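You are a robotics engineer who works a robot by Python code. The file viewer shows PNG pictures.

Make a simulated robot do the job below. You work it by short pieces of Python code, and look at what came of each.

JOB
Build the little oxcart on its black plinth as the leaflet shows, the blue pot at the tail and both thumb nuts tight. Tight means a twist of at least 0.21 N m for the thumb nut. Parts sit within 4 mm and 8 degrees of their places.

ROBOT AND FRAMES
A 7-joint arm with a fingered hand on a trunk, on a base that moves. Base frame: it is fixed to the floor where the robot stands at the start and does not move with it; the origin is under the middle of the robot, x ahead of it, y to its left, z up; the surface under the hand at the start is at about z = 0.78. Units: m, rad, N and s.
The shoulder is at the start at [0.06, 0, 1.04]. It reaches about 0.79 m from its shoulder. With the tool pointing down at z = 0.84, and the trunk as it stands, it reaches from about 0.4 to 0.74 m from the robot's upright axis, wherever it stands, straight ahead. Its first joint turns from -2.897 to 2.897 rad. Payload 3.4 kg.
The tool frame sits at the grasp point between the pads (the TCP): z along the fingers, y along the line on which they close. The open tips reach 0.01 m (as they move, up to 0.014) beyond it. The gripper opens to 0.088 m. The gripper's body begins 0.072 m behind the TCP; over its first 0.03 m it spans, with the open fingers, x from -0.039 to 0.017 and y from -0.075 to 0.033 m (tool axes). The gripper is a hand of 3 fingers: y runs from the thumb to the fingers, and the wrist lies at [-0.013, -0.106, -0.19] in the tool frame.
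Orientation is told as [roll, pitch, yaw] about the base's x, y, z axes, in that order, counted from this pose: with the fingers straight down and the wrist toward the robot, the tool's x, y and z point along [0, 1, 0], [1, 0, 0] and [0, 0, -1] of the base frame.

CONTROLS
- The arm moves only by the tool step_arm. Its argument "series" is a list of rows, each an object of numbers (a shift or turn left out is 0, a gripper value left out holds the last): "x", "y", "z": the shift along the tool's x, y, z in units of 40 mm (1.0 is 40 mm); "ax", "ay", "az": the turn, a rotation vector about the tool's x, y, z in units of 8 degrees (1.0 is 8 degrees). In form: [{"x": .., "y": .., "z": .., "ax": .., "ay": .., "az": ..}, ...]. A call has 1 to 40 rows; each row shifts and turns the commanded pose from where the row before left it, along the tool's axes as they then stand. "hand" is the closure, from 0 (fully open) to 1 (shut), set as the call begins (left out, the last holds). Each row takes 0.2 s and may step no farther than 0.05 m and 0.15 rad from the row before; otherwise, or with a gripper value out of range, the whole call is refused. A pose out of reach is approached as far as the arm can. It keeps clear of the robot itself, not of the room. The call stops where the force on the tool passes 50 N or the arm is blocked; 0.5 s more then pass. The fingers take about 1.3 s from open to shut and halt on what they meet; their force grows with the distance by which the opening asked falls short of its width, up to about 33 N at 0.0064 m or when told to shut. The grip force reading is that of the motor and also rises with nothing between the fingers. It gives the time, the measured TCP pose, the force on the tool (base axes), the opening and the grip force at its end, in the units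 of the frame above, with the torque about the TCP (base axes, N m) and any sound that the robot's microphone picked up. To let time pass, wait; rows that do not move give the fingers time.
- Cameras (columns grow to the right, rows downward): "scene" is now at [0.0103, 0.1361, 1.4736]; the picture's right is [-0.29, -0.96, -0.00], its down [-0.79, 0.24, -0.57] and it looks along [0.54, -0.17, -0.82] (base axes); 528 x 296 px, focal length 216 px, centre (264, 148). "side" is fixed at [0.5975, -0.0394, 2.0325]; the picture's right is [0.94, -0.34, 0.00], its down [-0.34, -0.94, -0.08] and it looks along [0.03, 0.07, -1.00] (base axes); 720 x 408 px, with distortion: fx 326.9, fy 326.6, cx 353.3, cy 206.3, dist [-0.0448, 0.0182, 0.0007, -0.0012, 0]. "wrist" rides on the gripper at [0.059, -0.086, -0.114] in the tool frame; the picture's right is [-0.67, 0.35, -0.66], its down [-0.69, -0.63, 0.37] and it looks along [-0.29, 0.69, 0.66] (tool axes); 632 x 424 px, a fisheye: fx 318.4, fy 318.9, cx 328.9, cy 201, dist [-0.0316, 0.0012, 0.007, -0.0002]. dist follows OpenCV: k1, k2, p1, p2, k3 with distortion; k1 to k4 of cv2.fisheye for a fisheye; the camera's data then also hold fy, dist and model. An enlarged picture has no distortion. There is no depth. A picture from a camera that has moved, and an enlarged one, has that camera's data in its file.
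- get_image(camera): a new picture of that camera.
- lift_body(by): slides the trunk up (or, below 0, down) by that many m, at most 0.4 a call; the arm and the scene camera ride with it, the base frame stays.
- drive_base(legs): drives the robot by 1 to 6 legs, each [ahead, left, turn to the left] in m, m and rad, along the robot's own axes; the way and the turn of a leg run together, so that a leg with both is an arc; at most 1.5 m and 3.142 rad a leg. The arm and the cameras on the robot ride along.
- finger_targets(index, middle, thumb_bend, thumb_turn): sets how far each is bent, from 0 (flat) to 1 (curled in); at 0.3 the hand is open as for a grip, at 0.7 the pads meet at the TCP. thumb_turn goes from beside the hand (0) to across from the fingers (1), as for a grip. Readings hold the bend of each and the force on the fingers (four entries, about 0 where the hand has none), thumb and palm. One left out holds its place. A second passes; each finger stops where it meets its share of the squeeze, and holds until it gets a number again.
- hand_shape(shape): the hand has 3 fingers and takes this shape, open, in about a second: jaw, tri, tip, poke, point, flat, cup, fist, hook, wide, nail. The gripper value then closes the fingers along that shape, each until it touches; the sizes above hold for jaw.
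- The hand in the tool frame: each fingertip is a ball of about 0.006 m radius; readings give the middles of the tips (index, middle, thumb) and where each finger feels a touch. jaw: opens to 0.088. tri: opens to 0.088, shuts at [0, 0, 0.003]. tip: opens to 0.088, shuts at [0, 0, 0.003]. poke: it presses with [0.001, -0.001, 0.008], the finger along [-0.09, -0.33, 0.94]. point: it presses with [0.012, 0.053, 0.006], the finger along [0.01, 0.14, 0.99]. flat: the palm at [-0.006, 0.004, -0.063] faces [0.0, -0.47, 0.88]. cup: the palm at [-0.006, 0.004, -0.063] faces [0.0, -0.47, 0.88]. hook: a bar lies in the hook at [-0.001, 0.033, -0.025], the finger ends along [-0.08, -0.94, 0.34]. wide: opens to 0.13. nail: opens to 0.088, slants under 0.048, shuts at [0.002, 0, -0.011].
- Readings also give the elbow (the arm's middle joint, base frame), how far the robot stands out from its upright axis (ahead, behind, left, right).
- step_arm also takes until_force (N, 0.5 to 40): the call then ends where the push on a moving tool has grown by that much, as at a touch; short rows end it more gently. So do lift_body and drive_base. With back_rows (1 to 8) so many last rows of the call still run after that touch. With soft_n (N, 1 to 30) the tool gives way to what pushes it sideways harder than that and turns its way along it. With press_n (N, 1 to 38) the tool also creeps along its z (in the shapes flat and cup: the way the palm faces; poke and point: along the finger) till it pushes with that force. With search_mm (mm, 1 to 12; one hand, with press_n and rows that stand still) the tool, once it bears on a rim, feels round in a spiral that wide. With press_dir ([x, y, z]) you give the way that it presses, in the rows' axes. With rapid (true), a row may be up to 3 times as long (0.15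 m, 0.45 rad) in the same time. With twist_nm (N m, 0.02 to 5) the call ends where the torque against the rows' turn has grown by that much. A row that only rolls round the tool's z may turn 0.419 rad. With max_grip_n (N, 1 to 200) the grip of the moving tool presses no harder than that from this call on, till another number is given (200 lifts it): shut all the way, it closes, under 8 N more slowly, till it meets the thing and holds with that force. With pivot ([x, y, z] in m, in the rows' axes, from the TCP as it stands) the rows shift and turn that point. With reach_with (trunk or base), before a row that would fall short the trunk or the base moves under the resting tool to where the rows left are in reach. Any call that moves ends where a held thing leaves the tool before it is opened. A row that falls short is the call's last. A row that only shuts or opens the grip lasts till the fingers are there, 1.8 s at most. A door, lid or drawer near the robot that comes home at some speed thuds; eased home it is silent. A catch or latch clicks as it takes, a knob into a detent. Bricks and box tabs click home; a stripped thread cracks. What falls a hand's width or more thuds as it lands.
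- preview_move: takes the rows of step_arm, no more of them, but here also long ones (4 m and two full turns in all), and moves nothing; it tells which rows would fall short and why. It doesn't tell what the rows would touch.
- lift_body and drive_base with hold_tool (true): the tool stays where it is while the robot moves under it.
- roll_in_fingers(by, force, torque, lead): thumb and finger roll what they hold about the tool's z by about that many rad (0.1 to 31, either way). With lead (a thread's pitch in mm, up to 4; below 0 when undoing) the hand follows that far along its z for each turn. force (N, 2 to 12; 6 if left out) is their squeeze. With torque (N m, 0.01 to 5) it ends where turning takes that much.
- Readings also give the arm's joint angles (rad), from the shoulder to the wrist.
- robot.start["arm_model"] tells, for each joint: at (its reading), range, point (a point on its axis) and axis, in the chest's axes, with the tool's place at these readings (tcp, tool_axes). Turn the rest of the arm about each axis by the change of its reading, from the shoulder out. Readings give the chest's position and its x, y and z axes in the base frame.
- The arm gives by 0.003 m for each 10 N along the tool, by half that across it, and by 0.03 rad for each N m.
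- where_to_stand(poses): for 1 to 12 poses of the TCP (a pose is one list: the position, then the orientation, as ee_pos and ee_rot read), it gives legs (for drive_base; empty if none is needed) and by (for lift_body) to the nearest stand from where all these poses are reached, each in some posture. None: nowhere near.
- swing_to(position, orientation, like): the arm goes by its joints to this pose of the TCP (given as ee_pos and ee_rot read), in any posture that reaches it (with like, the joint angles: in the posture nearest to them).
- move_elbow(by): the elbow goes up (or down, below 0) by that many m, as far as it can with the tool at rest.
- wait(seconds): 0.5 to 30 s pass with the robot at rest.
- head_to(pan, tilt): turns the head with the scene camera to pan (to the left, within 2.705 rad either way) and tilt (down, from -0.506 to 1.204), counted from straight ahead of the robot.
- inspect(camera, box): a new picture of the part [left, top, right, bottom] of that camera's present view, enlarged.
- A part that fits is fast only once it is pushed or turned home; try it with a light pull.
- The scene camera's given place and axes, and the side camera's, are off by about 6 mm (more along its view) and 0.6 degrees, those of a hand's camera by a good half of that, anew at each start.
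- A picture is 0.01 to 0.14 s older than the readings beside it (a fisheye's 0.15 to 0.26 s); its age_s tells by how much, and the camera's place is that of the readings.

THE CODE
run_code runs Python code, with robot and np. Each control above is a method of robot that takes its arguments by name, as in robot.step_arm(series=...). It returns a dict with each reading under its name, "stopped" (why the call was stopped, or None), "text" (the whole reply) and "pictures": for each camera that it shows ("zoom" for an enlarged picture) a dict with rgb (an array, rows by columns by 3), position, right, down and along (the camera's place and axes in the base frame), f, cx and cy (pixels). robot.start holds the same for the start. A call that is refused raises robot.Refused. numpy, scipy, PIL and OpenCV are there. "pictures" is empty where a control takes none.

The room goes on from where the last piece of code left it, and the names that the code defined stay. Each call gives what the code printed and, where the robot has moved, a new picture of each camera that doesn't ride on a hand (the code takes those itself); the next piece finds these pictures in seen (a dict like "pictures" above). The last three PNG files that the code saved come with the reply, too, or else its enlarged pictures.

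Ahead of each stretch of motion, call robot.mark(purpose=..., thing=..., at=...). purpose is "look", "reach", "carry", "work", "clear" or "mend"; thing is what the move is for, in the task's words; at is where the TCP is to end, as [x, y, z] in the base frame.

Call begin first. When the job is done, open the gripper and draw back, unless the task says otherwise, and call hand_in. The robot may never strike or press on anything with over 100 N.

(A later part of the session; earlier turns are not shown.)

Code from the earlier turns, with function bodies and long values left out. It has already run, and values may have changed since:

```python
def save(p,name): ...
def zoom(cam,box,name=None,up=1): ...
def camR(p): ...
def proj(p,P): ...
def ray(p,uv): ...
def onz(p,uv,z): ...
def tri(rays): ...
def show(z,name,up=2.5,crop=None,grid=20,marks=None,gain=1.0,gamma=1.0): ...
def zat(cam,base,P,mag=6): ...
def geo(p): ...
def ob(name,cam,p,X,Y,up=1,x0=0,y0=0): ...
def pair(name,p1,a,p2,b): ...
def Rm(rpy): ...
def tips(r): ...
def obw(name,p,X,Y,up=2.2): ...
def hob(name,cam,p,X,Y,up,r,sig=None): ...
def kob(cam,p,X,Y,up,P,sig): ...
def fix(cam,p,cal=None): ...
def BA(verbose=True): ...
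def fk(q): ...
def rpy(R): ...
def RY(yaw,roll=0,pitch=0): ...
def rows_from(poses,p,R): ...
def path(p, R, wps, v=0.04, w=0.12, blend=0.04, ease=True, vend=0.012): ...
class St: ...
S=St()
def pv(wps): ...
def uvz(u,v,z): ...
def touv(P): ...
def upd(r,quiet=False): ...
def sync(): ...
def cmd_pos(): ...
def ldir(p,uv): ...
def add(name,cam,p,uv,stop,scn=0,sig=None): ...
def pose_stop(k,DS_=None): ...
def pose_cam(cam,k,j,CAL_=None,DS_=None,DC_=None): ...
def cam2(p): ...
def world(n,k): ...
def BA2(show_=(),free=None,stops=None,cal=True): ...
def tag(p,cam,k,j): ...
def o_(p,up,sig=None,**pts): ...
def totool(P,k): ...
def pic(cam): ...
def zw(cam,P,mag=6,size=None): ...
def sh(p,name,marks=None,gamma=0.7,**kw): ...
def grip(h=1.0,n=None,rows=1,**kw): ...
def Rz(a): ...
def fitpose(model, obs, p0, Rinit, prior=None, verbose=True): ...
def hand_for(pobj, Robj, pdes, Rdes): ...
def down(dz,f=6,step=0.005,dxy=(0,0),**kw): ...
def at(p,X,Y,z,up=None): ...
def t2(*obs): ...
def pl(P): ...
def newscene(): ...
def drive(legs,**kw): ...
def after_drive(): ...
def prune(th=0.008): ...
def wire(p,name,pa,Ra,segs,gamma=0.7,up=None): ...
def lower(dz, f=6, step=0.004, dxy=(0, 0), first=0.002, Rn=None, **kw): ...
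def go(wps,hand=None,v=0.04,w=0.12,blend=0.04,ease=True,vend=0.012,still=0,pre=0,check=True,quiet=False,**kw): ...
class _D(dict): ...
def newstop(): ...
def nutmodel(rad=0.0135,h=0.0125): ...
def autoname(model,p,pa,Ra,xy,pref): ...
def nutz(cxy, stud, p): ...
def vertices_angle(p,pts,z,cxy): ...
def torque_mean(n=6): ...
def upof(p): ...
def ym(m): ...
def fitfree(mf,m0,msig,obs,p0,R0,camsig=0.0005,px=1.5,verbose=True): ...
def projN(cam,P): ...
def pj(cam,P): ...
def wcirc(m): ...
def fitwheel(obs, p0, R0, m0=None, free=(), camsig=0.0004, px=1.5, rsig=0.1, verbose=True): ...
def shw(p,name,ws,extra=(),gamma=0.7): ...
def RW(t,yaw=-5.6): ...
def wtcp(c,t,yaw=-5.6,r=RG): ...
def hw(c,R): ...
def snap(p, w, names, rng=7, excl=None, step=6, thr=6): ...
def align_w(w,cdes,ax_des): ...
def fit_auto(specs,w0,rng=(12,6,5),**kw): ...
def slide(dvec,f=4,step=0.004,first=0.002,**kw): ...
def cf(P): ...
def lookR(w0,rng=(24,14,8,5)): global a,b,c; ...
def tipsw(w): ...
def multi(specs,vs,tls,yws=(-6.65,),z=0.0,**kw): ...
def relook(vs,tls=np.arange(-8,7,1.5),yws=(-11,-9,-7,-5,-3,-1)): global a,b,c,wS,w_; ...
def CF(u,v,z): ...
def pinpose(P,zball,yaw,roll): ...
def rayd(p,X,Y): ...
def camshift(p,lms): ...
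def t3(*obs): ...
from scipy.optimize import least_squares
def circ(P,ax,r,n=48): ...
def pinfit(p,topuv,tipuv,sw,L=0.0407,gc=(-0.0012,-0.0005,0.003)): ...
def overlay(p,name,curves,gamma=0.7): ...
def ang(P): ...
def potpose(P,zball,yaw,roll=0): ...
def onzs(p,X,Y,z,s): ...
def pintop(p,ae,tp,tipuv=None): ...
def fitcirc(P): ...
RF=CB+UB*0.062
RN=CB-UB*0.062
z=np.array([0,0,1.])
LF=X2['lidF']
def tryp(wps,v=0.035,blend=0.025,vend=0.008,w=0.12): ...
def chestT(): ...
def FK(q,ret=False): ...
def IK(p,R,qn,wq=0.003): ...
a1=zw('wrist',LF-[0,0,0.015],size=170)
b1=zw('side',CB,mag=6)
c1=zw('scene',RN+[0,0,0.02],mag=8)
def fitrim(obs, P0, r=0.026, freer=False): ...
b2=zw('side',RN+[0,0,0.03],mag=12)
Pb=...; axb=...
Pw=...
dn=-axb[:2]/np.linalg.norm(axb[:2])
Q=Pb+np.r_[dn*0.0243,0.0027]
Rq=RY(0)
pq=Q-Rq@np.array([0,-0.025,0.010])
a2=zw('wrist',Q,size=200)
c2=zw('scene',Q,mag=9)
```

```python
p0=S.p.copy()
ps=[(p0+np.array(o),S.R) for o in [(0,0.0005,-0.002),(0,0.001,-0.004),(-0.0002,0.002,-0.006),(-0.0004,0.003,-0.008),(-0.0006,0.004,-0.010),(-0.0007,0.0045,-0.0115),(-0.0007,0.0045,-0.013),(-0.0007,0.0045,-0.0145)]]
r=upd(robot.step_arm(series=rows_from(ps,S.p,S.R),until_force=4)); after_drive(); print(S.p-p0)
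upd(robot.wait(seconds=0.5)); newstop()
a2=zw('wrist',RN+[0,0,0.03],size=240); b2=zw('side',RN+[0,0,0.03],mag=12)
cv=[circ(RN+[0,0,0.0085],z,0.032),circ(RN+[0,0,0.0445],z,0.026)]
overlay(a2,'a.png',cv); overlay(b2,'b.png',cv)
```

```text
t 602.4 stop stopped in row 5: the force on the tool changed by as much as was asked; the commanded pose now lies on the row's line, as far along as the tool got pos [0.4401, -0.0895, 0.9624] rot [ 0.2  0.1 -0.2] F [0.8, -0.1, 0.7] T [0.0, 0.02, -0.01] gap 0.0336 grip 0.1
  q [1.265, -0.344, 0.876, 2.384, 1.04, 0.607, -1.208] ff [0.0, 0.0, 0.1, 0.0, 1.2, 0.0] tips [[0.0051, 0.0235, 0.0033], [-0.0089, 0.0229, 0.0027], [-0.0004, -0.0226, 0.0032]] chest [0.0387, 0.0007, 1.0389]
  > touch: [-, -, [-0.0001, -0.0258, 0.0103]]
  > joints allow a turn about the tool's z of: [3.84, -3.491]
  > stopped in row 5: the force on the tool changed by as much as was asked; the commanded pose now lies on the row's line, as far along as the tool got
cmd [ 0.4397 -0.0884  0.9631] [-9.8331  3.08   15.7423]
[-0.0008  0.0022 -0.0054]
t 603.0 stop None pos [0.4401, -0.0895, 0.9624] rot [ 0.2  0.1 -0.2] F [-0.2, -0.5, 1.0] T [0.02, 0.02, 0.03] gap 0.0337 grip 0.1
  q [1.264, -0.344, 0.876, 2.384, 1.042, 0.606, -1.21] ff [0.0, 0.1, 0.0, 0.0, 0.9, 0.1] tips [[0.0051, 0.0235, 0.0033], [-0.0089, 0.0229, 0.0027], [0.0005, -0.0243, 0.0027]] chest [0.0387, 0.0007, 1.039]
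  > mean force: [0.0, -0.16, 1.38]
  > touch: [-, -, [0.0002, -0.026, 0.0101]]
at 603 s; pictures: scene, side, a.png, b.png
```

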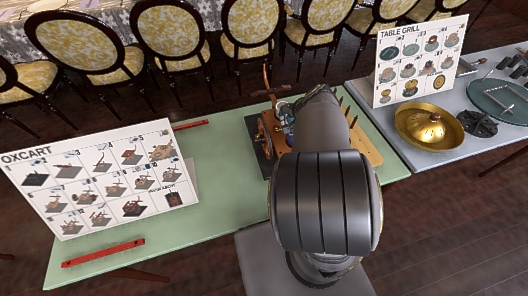

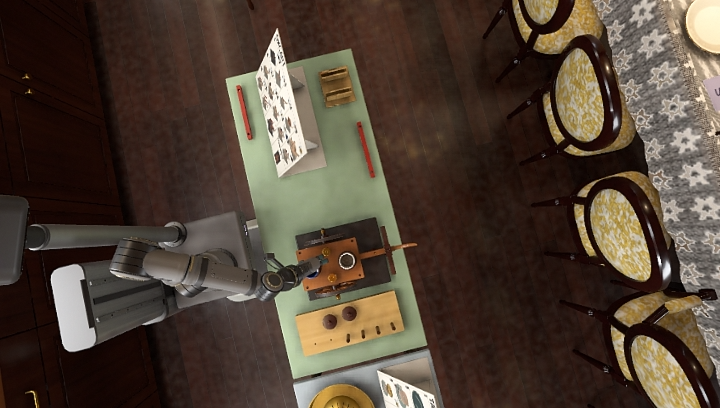

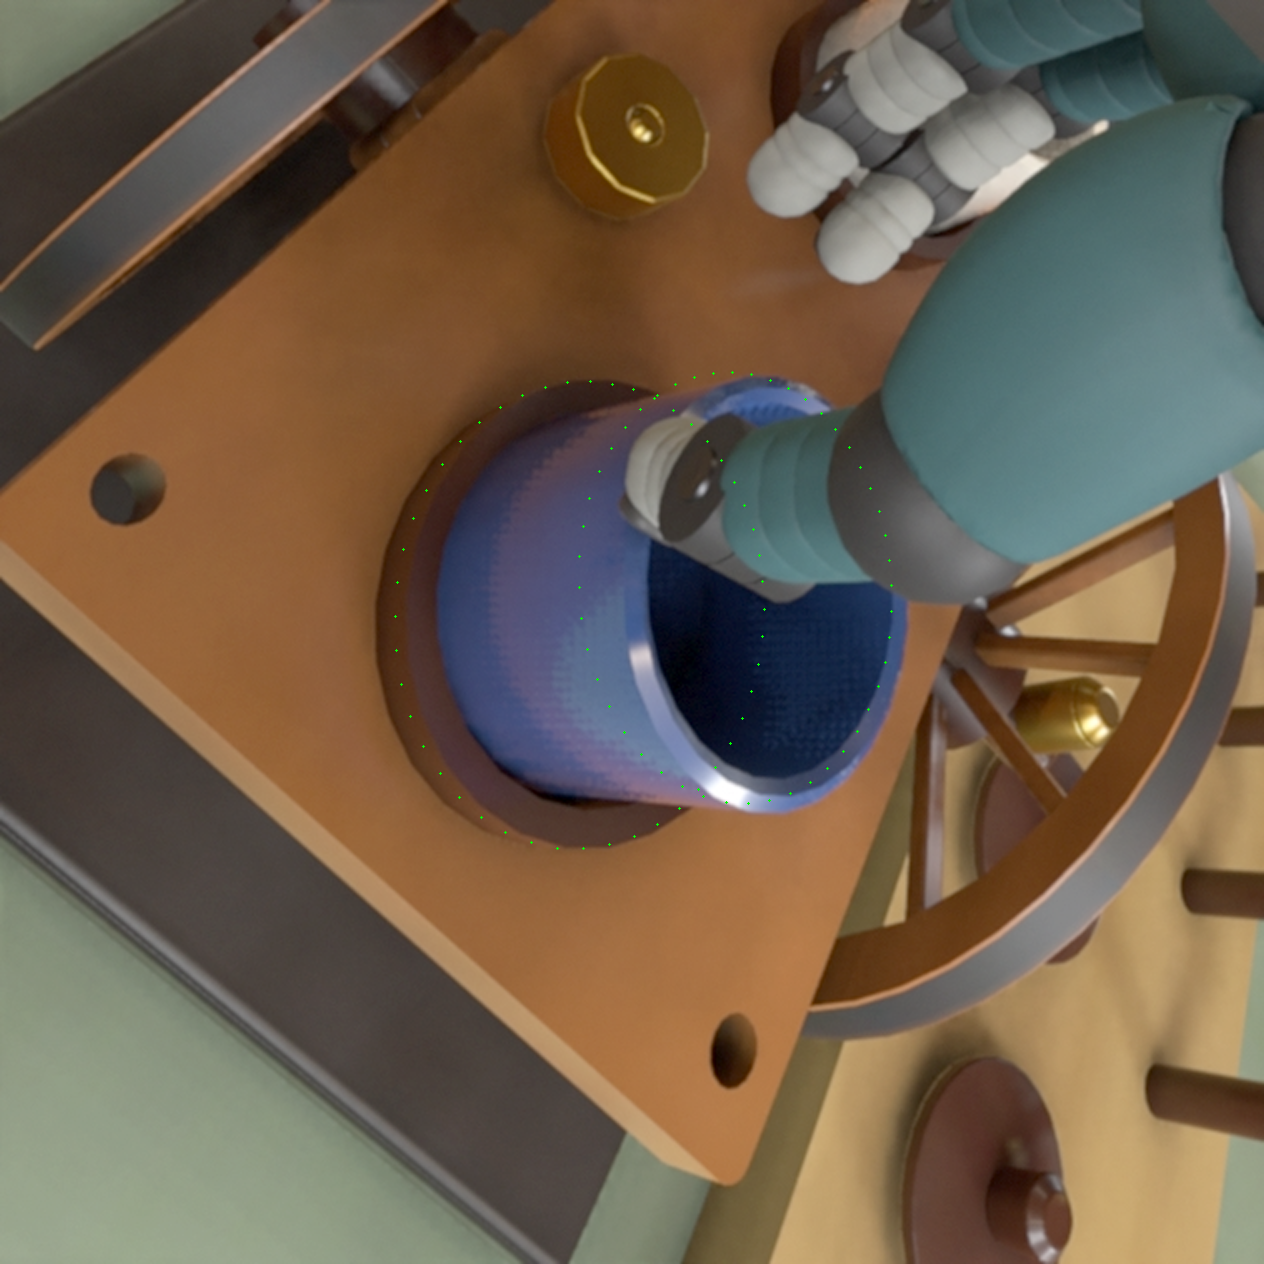

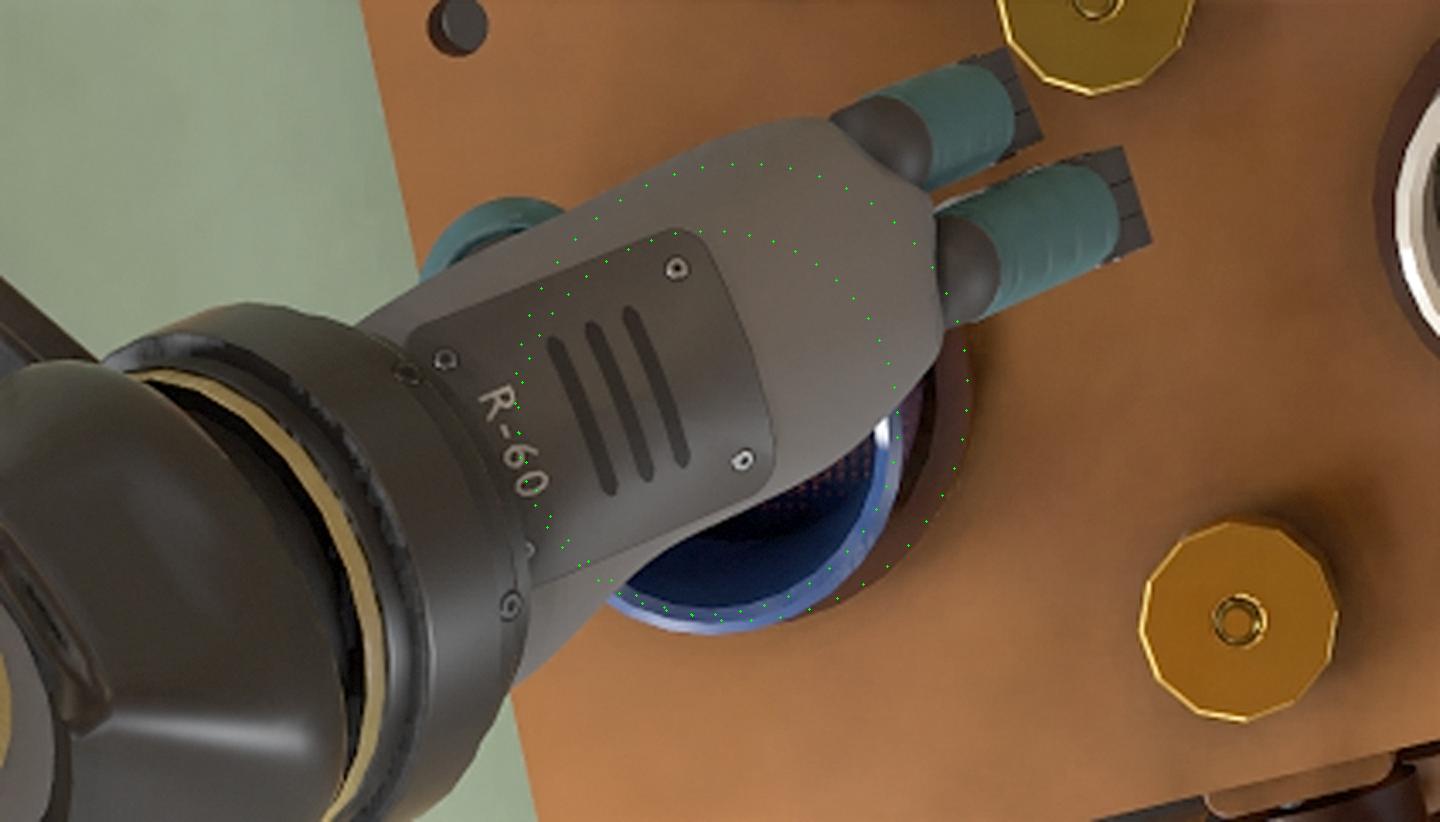

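```python
Rq=RY(20); Mt=np.array([-0.0045,0,0.003]); A0=np.array([0.4193,-0.1117,0.9232])
pS=A0+[-0.001,0.0345,0]-Rq@Mt; pE=A0+[0,0.0265,0]-Rq@Mt; print(pS,pE)
robot.mark(purpose='mend',thing='blue pot',at=list(pE))
go([(S.p+[-0.004,0.006,0.004],RY(4)),(pS+[0.002,0.002,0.04],RY(17)),(pS,Rq)],hand=0.85,v=0.012,blend=0.006,vend=0.005,w=0.08)
upd(robot.wait(seconds=0.5)); newstop()
a2=zw('wrist',RN+[0,0,0.03],size=260); b2=zw('side',RN+[0,0,0.03],mag=10)
overlay(a2,'a.png',cv); overlay(b2,'b.png',cv)
print([ (S.p+S.R@np.array(t)).round(4) for t in S.r['fingertips']])
```

```text
[ 0.4168 -0.073   0.9262] [ 0.4178 -0.081   0.9262]
t 605.3 stop None pos [0.4171, -0.0727, 0.9259] rot [-0.2  0.  19.9] F [0.2, 0.0, 0.2] T [-0.03, 0.01, 0.01] gap 0.0133 grip 0.1
  q [1.148, -0.176, 0.737, 2.449, 1.103, 0.658, -1.691] ff [0.0, 0.0, 0.0, 0.1, 0.0, 0.0] tips [[0.005, 0.013, 0.0033], [-0.0085, 0.0119, 0.003], [-0.0002, -0.0128, 0.0028]] chest [0.0387, 0.0007, 1.039]
  > joints allow a turn about the tool's z of: [0.524, -3.316]
t 605.8 stop None pos [0.4174, -0.0725, 0.9256] rot [-0.2  0.  19.9] F [0.0, -0.6, 0.1] T [0.01, 0.02, 0.03] gap 0.0134 grip 0.0
  q [1.148, -0.175, 0.738, 2.449, 1.103, 0.656, -1.691] ff [0.0, 0.1, 0.0, 0.1, 0.0, 0.0] tips [[0.005, 0.013, 0.0033], [-0.0085, 0.0119, 0.003], [-0.0002, -0.0128, 0.0028]] chest [0.0388, 0.0006, 1.039]
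  > mean force: [0.39, 0.02, 0.04]
[array([ 0.4273, -0.0638,  0.9229]), array([ 0.4309, -0.0769,  0.9232]), array([ 0.4048, -0.0775,  0.9234])]
at 606 s; pictures: scene, side, a.png, b.png
```

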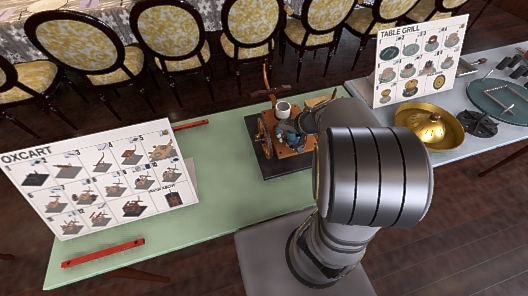

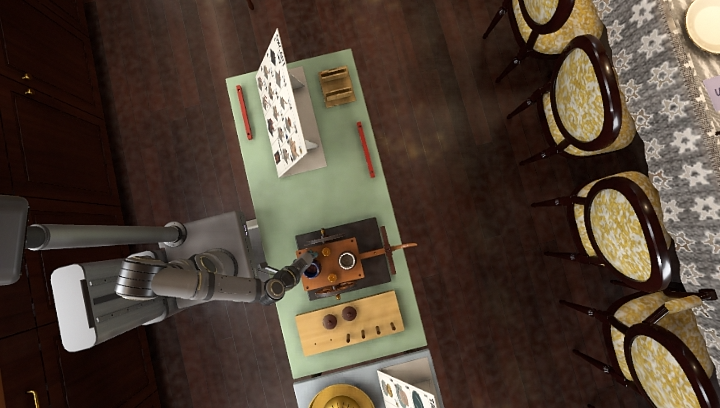

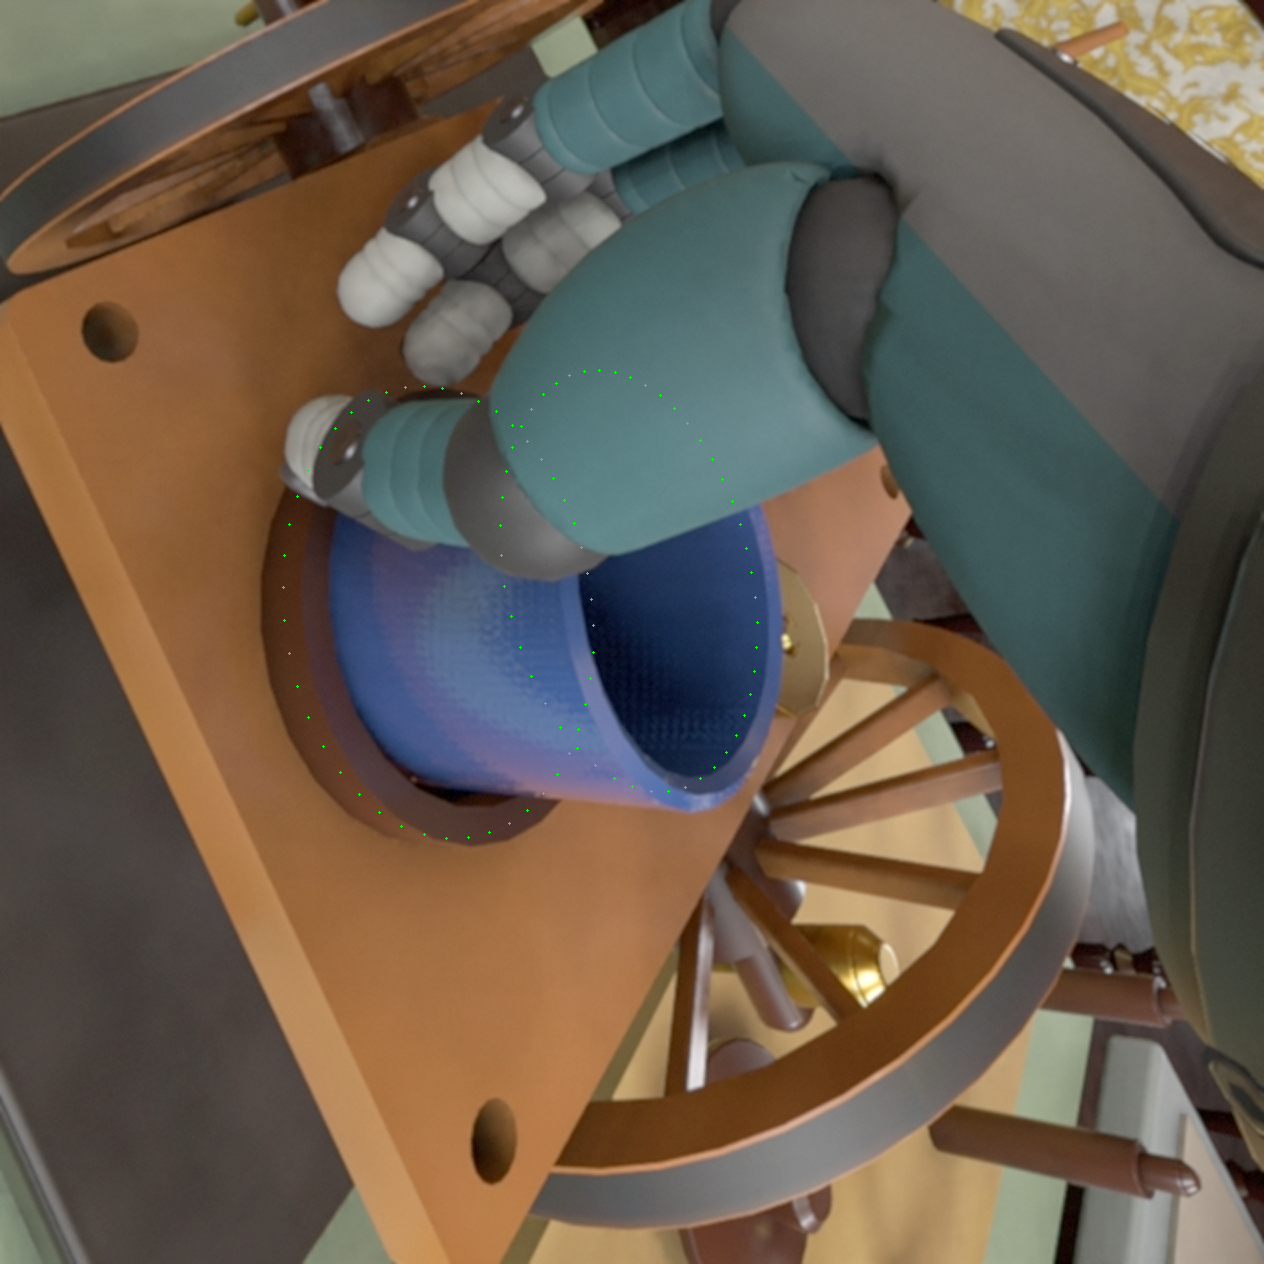

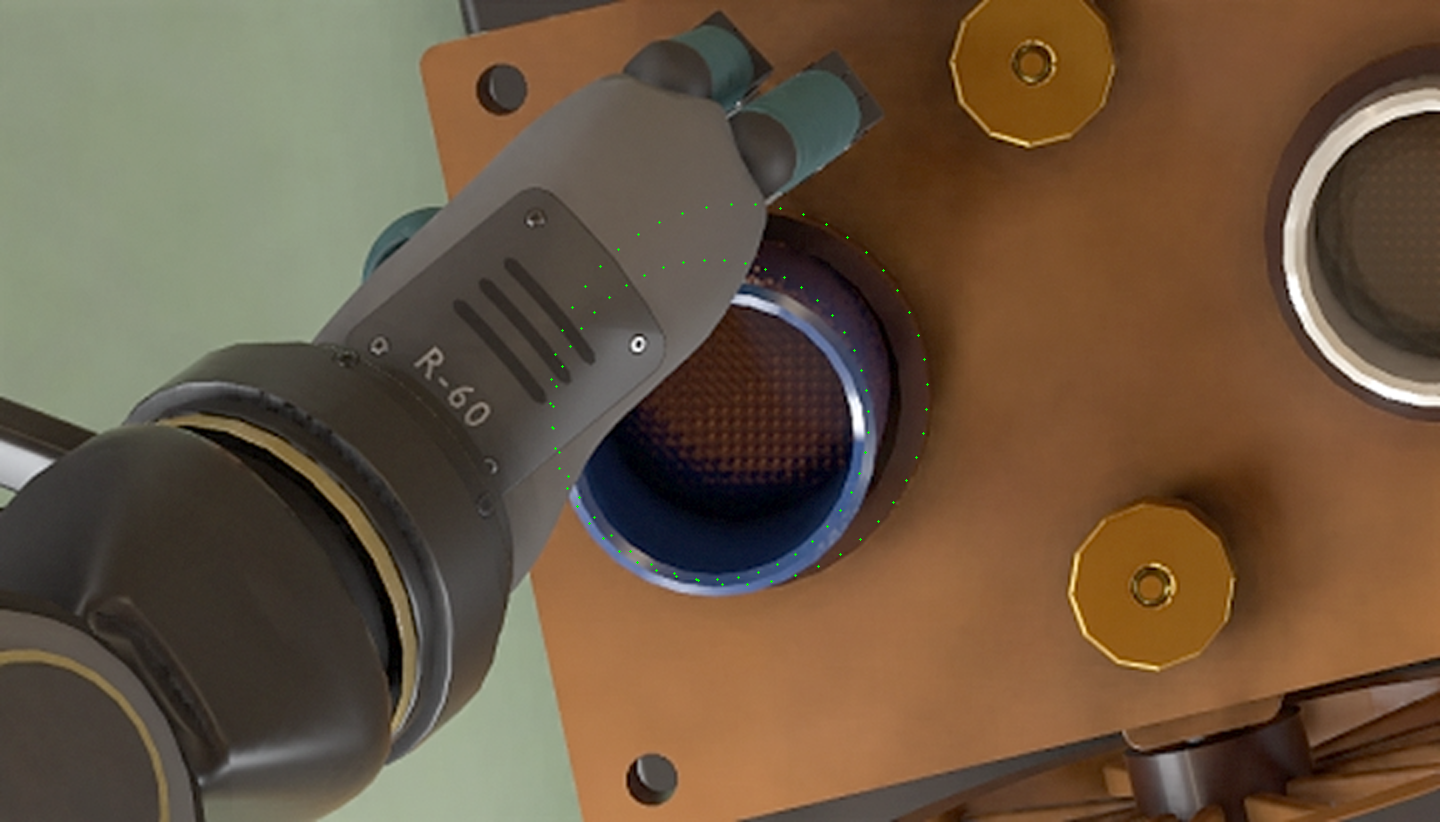

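```python
p0=S.p.copy(); r=slide(pE-S.p,f=3,step=0.002)
go([(p0+[0,0.002,0.002],None)],v=0.005,vend=0.003)
upd(robot.wait(seconds=0.5)); newstop()
a2=zw('wrist',RN+[0,0,0.03],size=260); b2=zw('side',RN+[0,0,0.03],mag=10)
overlay(a2,'a.png',cv); overlay(b2,'b.png',cv)
```

```text
t 607.1 stop None pos [0.4184, -0.0813, 0.9258] rot [-0.2  0.  19.9] F [0.6, 0.5, -0.5] T [-0.04, 0.02, -0.04] gap 0.0134 grip 0.1
  q [1.161, -0.15, 0.726, 2.429, 1.08, 0.66, -1.696] ff [0.0, 0.0, 0.0, 0.0, 0.2, 0.0] tips [[0.005, 0.013, 0.0033], [-0.0086, 0.0126, 0.0034], [-0.0002, -0.0128, 0.0028]] chest [0.0388, 0.0007, 1.039]
  > joints allow a turn about the tool's z of: [4.363, -3.316]
cmd [ 0.4182 -0.0807  0.9262] [-9.8331  3.08   35.6968]
slid 0.0078 of 0.0081
t 608.2 stop None pos [0.4182, -0.0716, 0.9276] rot [-0.3  0.  19.9] F [0.2, 0.0, -0.5] T [0.0, 0.01, -0.01] gap 0.0134 grip 0.0
  q [1.141, -0.187, 0.731, 2.449, 1.101, 0.665, -1.682] ff [0.1, 0.1, 0.0, 0.0, 0.0, 0.1] tips [[0.005, 0.013, 0.0033], [-0.0086, 0.0126, 0.0034], [-0.0004, -0.014, 0.0032]] chest [0.0387, 0.0007, 1.039]
  > joints allow a turn about the tool's z of: [0.524, -3.316]
t 608.7 stop None pos [0.4182, -0.0716, 0.9276] rot [-0.2  0.  19.9] F [0.3, 0.6, 0.3] T [-0.01, 0.01, 0.0] gap 0.0134 grip 0.2
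  q [1.141, -0.187, 0.731, 2.449, 1.101, 0.665, -1.682] ff [0.1, 0.0, 0.1, 0.0, 0.0, 0.0] tips [[0.005, 0.013, 0.0033], [-0.0086, 0.0126, 0.0034], [-0.0004, -0.014, 0.0032]] chest [0.0388, 0.0007, 1.039]
  > mean force: [-0.15, 0.18, 0.1]
at 609 s; pictures: scene, side, a.png, b.png
```

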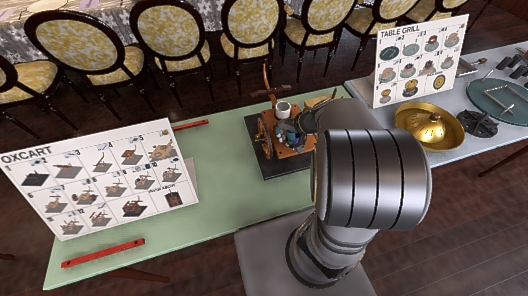

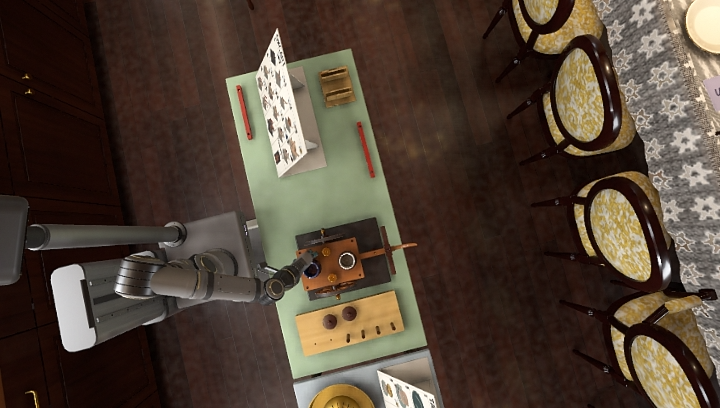

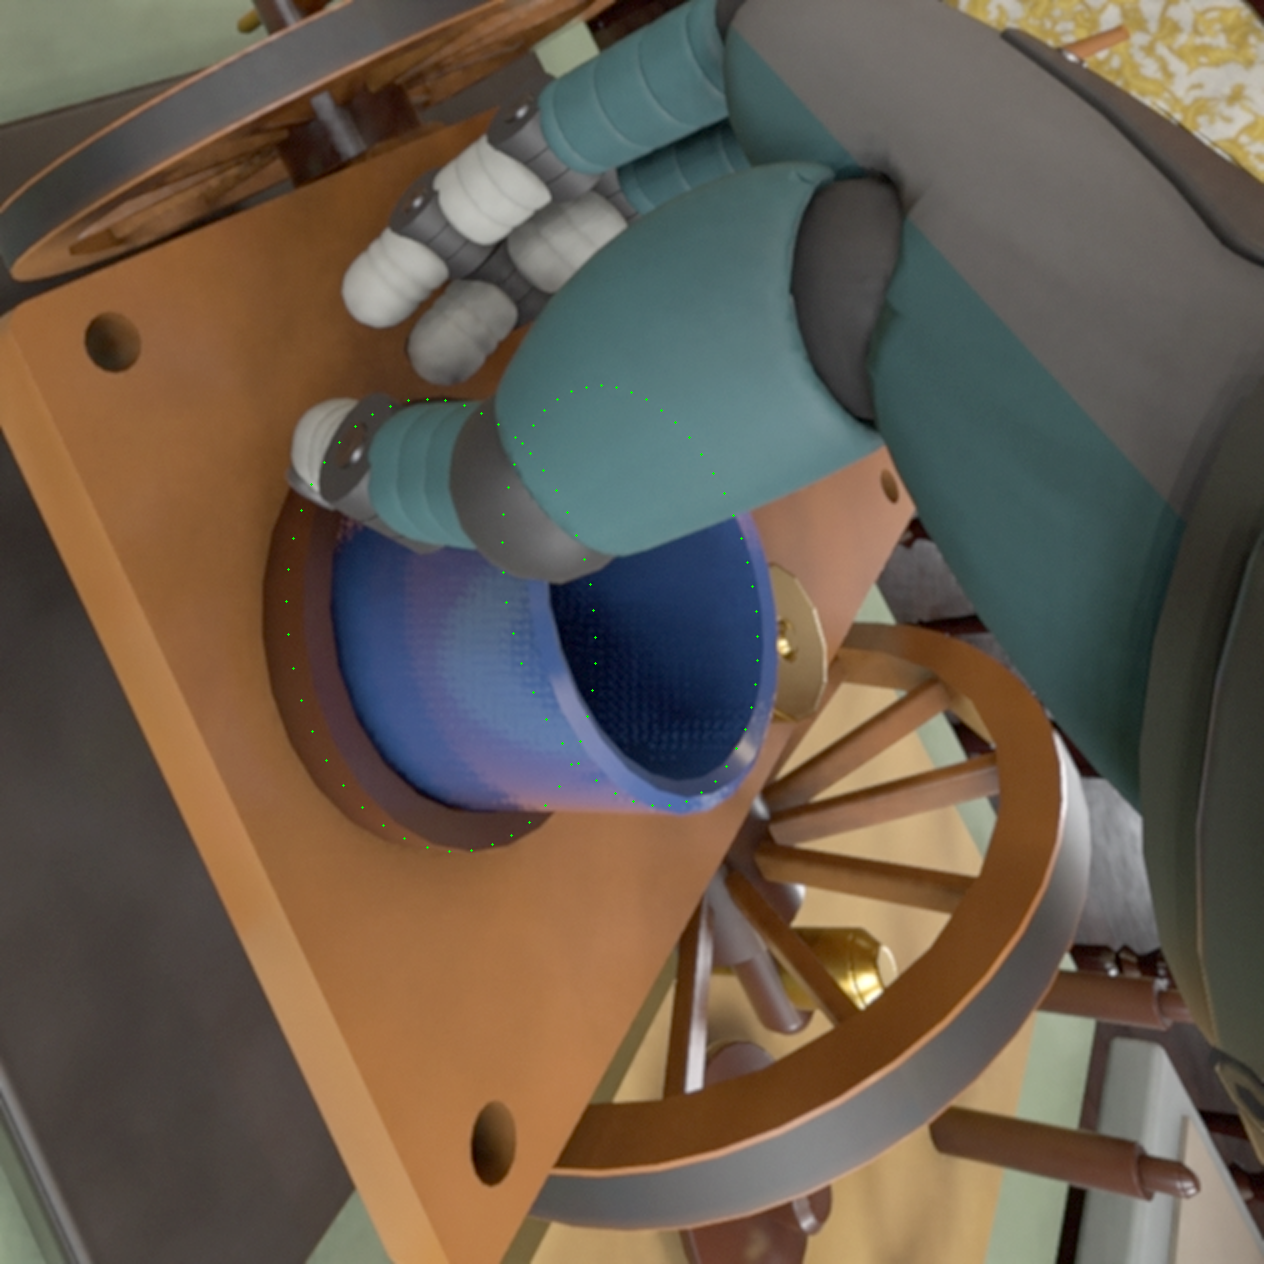

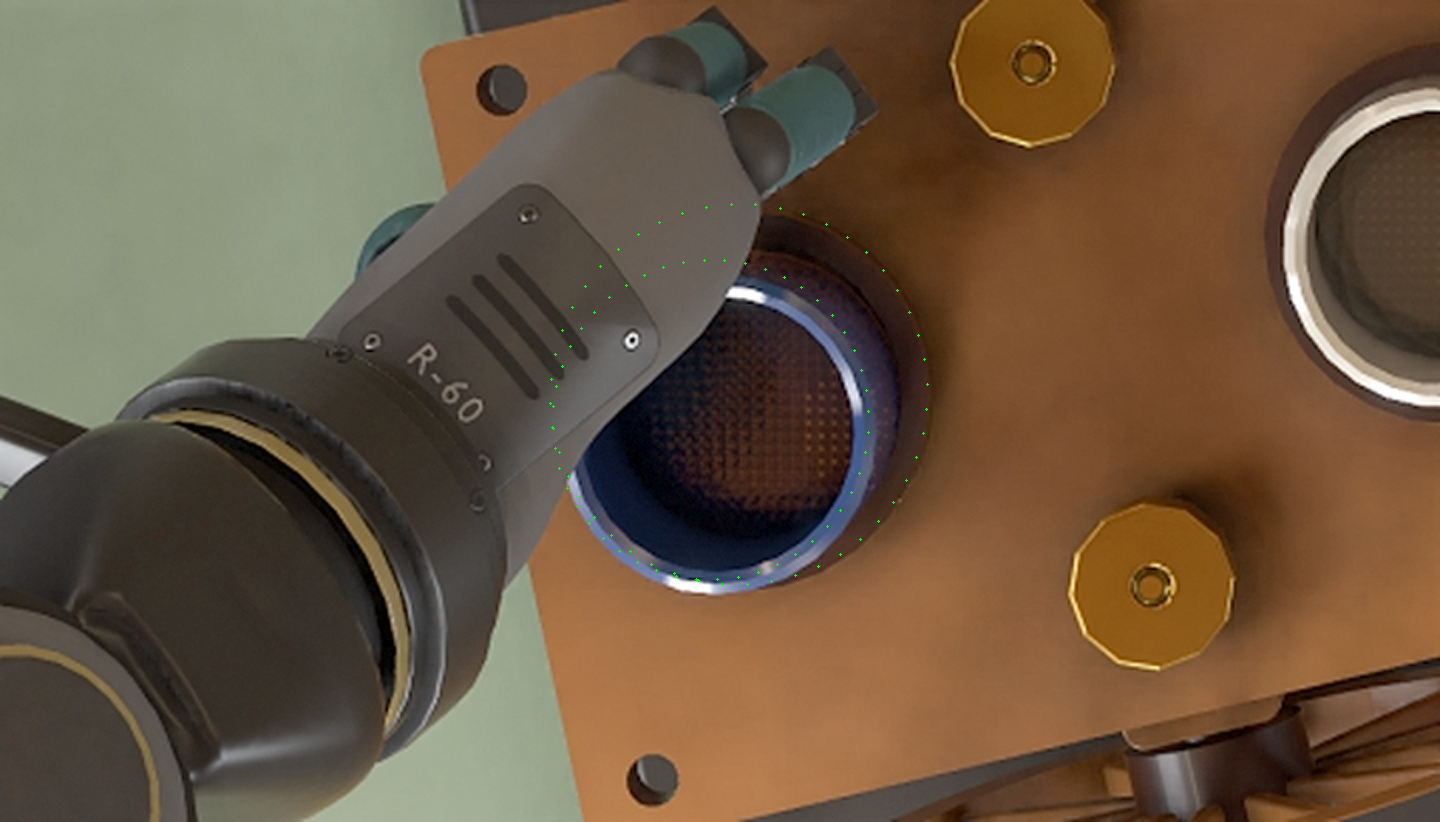

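```python
Pb,axb=fitrim([(a2,[(529,600),(545,680),(592,760),(680,813),(750,778),(777,650),(758,530)]),
 (b2,[(569,485),(620,568),(712,596),(800,570),(860,500),(876,430),(850,347),(800,298),(745,277)])],RN+[0,0,0.0435],freer=True)
cv2_=[circ(Pb,axb,0.026),circ(Pb-axb*0.0355,axb,0.026),circ(RN+[0,0,0.0085],z,0.0275)]
overlay(a2,'a.png',cv2_); overlay(b2,'b.png',cv2_)
```

```text
off mm [ 0.6 -2.5  3. ] tilt deg [-0.6 -0.6] r 25.96 rms 0.35
at 609 s; pictures: a.png, b.png
```

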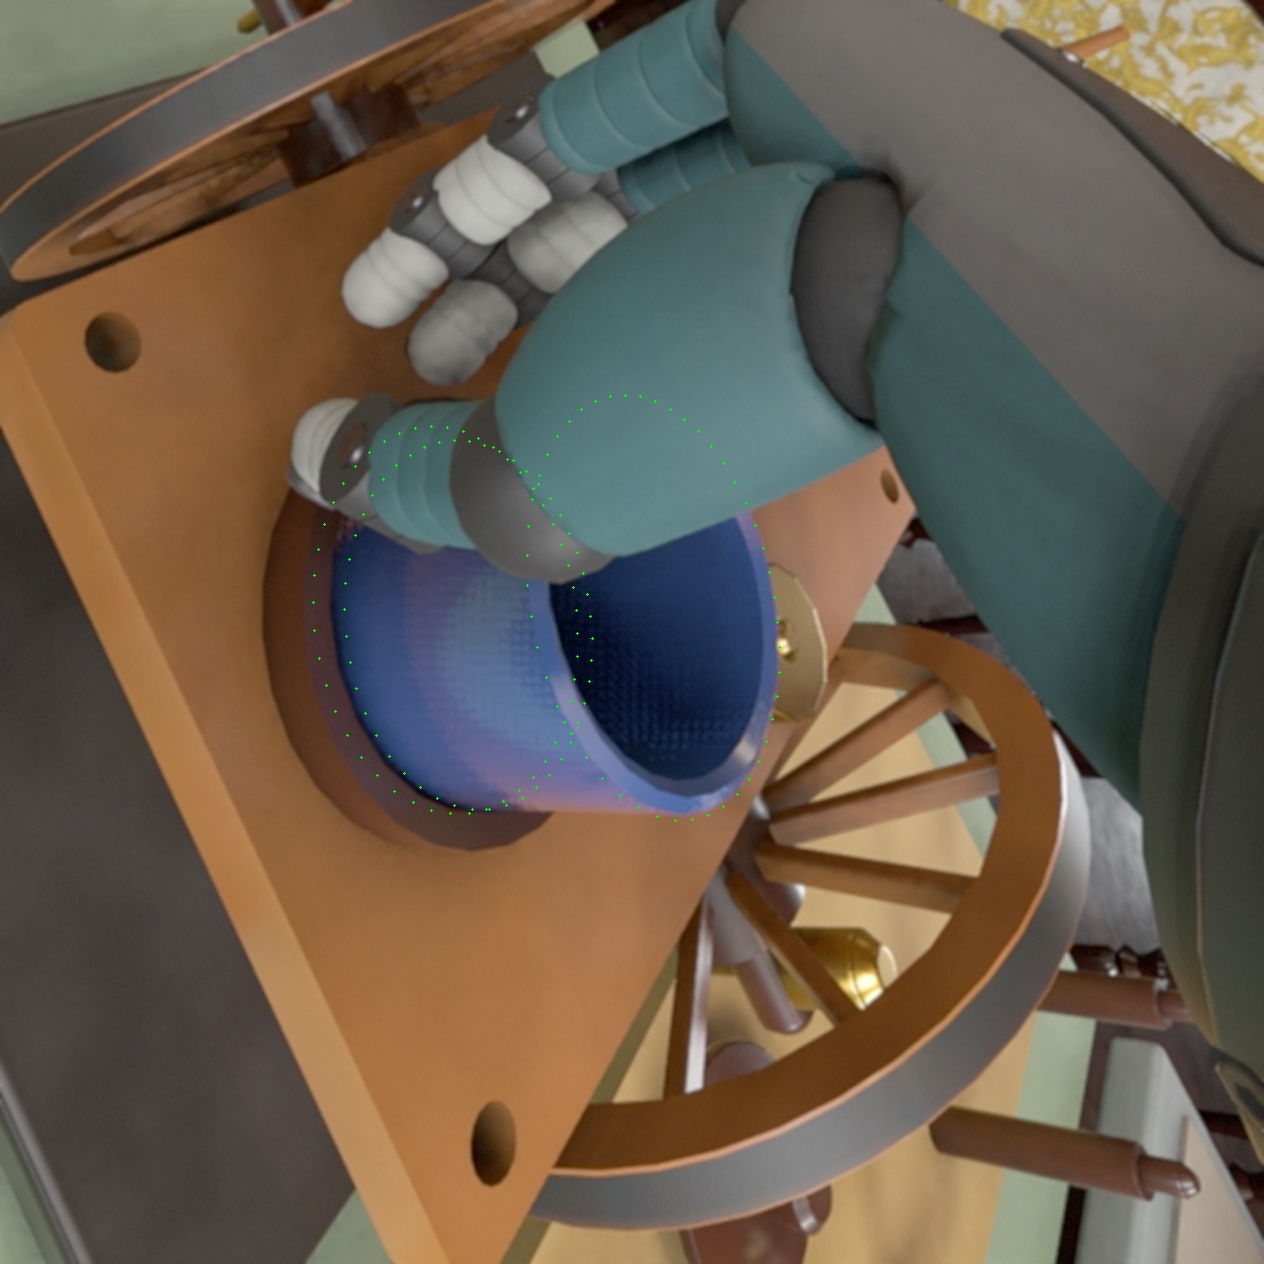

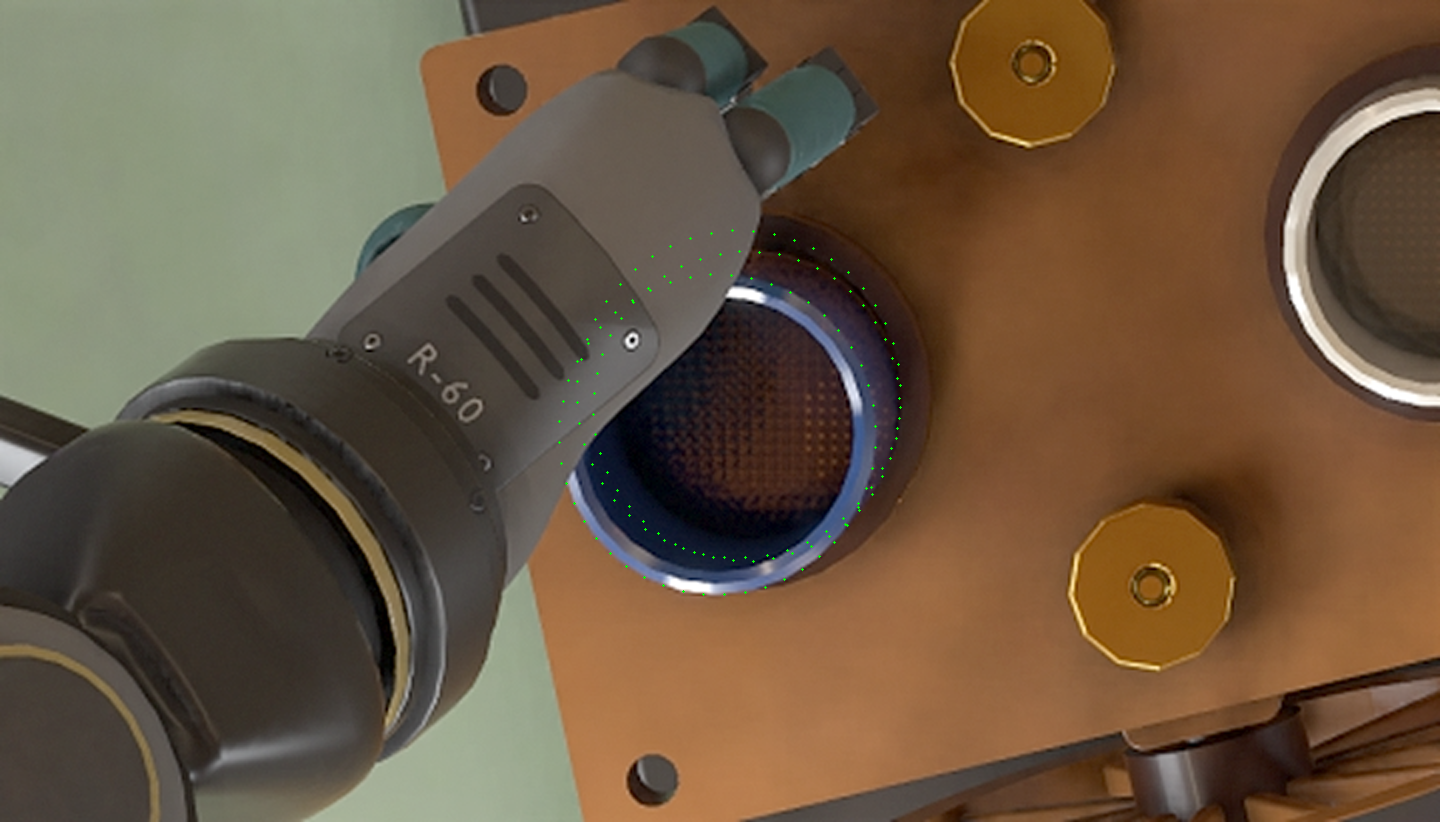

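```python
LFm=at(a1,801,515,LF[2]); print(LFm-LF)
for zz in (0.816,0.818,0.820,0.822,0.824):
    c,r_=fitcirc([at(a1,x,y,zz) for x,y in [(410,545),(637,286),(898,545),(668,869),(484,355),(820,375),(500,785),(780,838)]])
    c2_,r2=fitcirc([at(a1,x,y,zz) for x,y in [(641,545),(655,500),(685,472),(655,595),(690,625),(720,630)]])
    print(zz,((c-LFm)*1e3)[:2].round(1),round(r_*1e3,1),((c2_-LFm)*1e3)[:2].round(1),round(r2*1e3,1))
for zz in (0.832,0.834,0.836):
    c,r_=fitcirc([at(a1,x,y,zz) for x,y in [(712,500),(775,431),(857,525),(780,603),(730,570),(735,448),(830,460)]]); print(zz,((c-LFm)*1e3)[:2].round(1),round(r_*1e3,1))
```

```text
[ 0.0009 -0.0013  0.    ]
0.816 [ 1.3 -1.1] 27.5 [ 4.5 -3.3] 7.7
0.818 [ 0.2 -0.3] 27.2 [ 3.3 -2.4] 7.6
0.82 [-1.   0.5] 26.8 [ 2.2 -1.6] 7.5
0.822 [-2.1  1.3] 26.5 [ 1.  -0.8] 7.5
0.824 [-3.2  2.1] 26.2 [-0.2 -0. ] 7.4
0.832 [ 2.8 -1.6] 8.0
0.834 [ 1.5 -0.7] 7.9
0.836 [0.2 0.2] 7.8
at 609 s; pictures: none, as the robot has not moved
```

```python
pg,Rg=pinpose(LFm,0.8310,2,0)
robot.mark(purpose='reach',thing='lid',at=list(pg))
go([(S.p+[0,0.003,0.062],RY(14)),(np.array([0.475,-0.30,0.995]),RY(3)),(pg+[0,0,0.05],Rg),(pg,Rg)],hand=0.62,v=0.04,blend=0.025,vend=0.007)
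grip(1.0,n=9,rows=3)
upd(robot.wait(seconds=0.5)); newstop()
a1=zw('wrist',LF-[0,0,0.015],size=200); b1=zw('side',RN+[0,0,0.03],mag=12); c1=zw('scene',RN+[0,0,0.02],mag=8)
sh(a1,'a.png',marks=[LFm]); overlay(b1,'b.png',cv); overlay(c1,'c.png',cv)
```

```text
t 612.8 stop None pos [0.4796, -0.3184, 0.8325] rot [-0.2  0.1  1.8] F [1.3, -1.0, -0.3] T [0.03, 0.01, -0.03] gap 0.0324 grip 0.0
  q [1.241, 0.768, 0.588, 1.695, 0.333, 0.415, -1.281] ff [0.1, 0.0, 0.1, 0.0, 0.0, 0.0] tips [[0.0048, 0.0229, 0.003], [-0.0087, 0.0228, 0.0034], [0.0, -0.0223, 0.0025]] chest [0.0397, 0.0012, 1.0389]
  > joints allow a turn about the tool's z of: [3.142, -1.396]
t 614.8 stop None pos [0.4794, -0.3175, 0.833] rot [-0.2  0.1  1.8] F [-0.5, -0.5, -0.1] T [0.02, 0.03, -0.02] gap 0.0109 grip 6.2
  q [1.243, 0.766, 0.59, 1.7, 0.333, 0.414, -1.281] ff [3.9, 2.6, 0.0, 0.1, 5.8, 0.0] tips [[0.0048, 0.009, 0.0022], [-0.0087, 0.007, 0.0025], [0.0004, -0.0117, 0.002]] chest [0.0397, 0.0012, 1.0388]
  > mean force: [0.12, 0.13, 0.29]
  > touch: [[0.0025, 0.0053, 0.002], [-0.0057, 0.0036, 0.003], [0.0004, -0.0084, 0.002]]
  > joints allow a turn about the tool's z of: [3.142, -1.396]
t 615.3 stop None pos [0.4796, -0.3175, 0.833] rot [-0.2  0.1  1.8] F [-0.1, 0.3, -0.3] T [0.03, 0.0, 0.0] gap 0.0102 grip 6.2
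  q [1.243, 0.766, 0.59, 1.698, 0.333, 0.414, -1.281] ff [3.3, 2.8, 0.0, 0.0, 4.9, 0.0] tips [[0.0048, 0.009, 0.0022], [-0.0087, 0.007, 0.0025], [0.0001, -0.0131, 0.0017]] chest [0.0397, 0.0012, 1.0389]
  > mean force: [0.17, 0.1, 0.46]
  > touch: [[0.0029, 0.0057, 0.0019], [-0.0059, 0.0042, 0.0047], [-0.0002, -0.0072, 0.0015]]
at 615 s; pictures: scene, side, a.png, b.png, c.png
```

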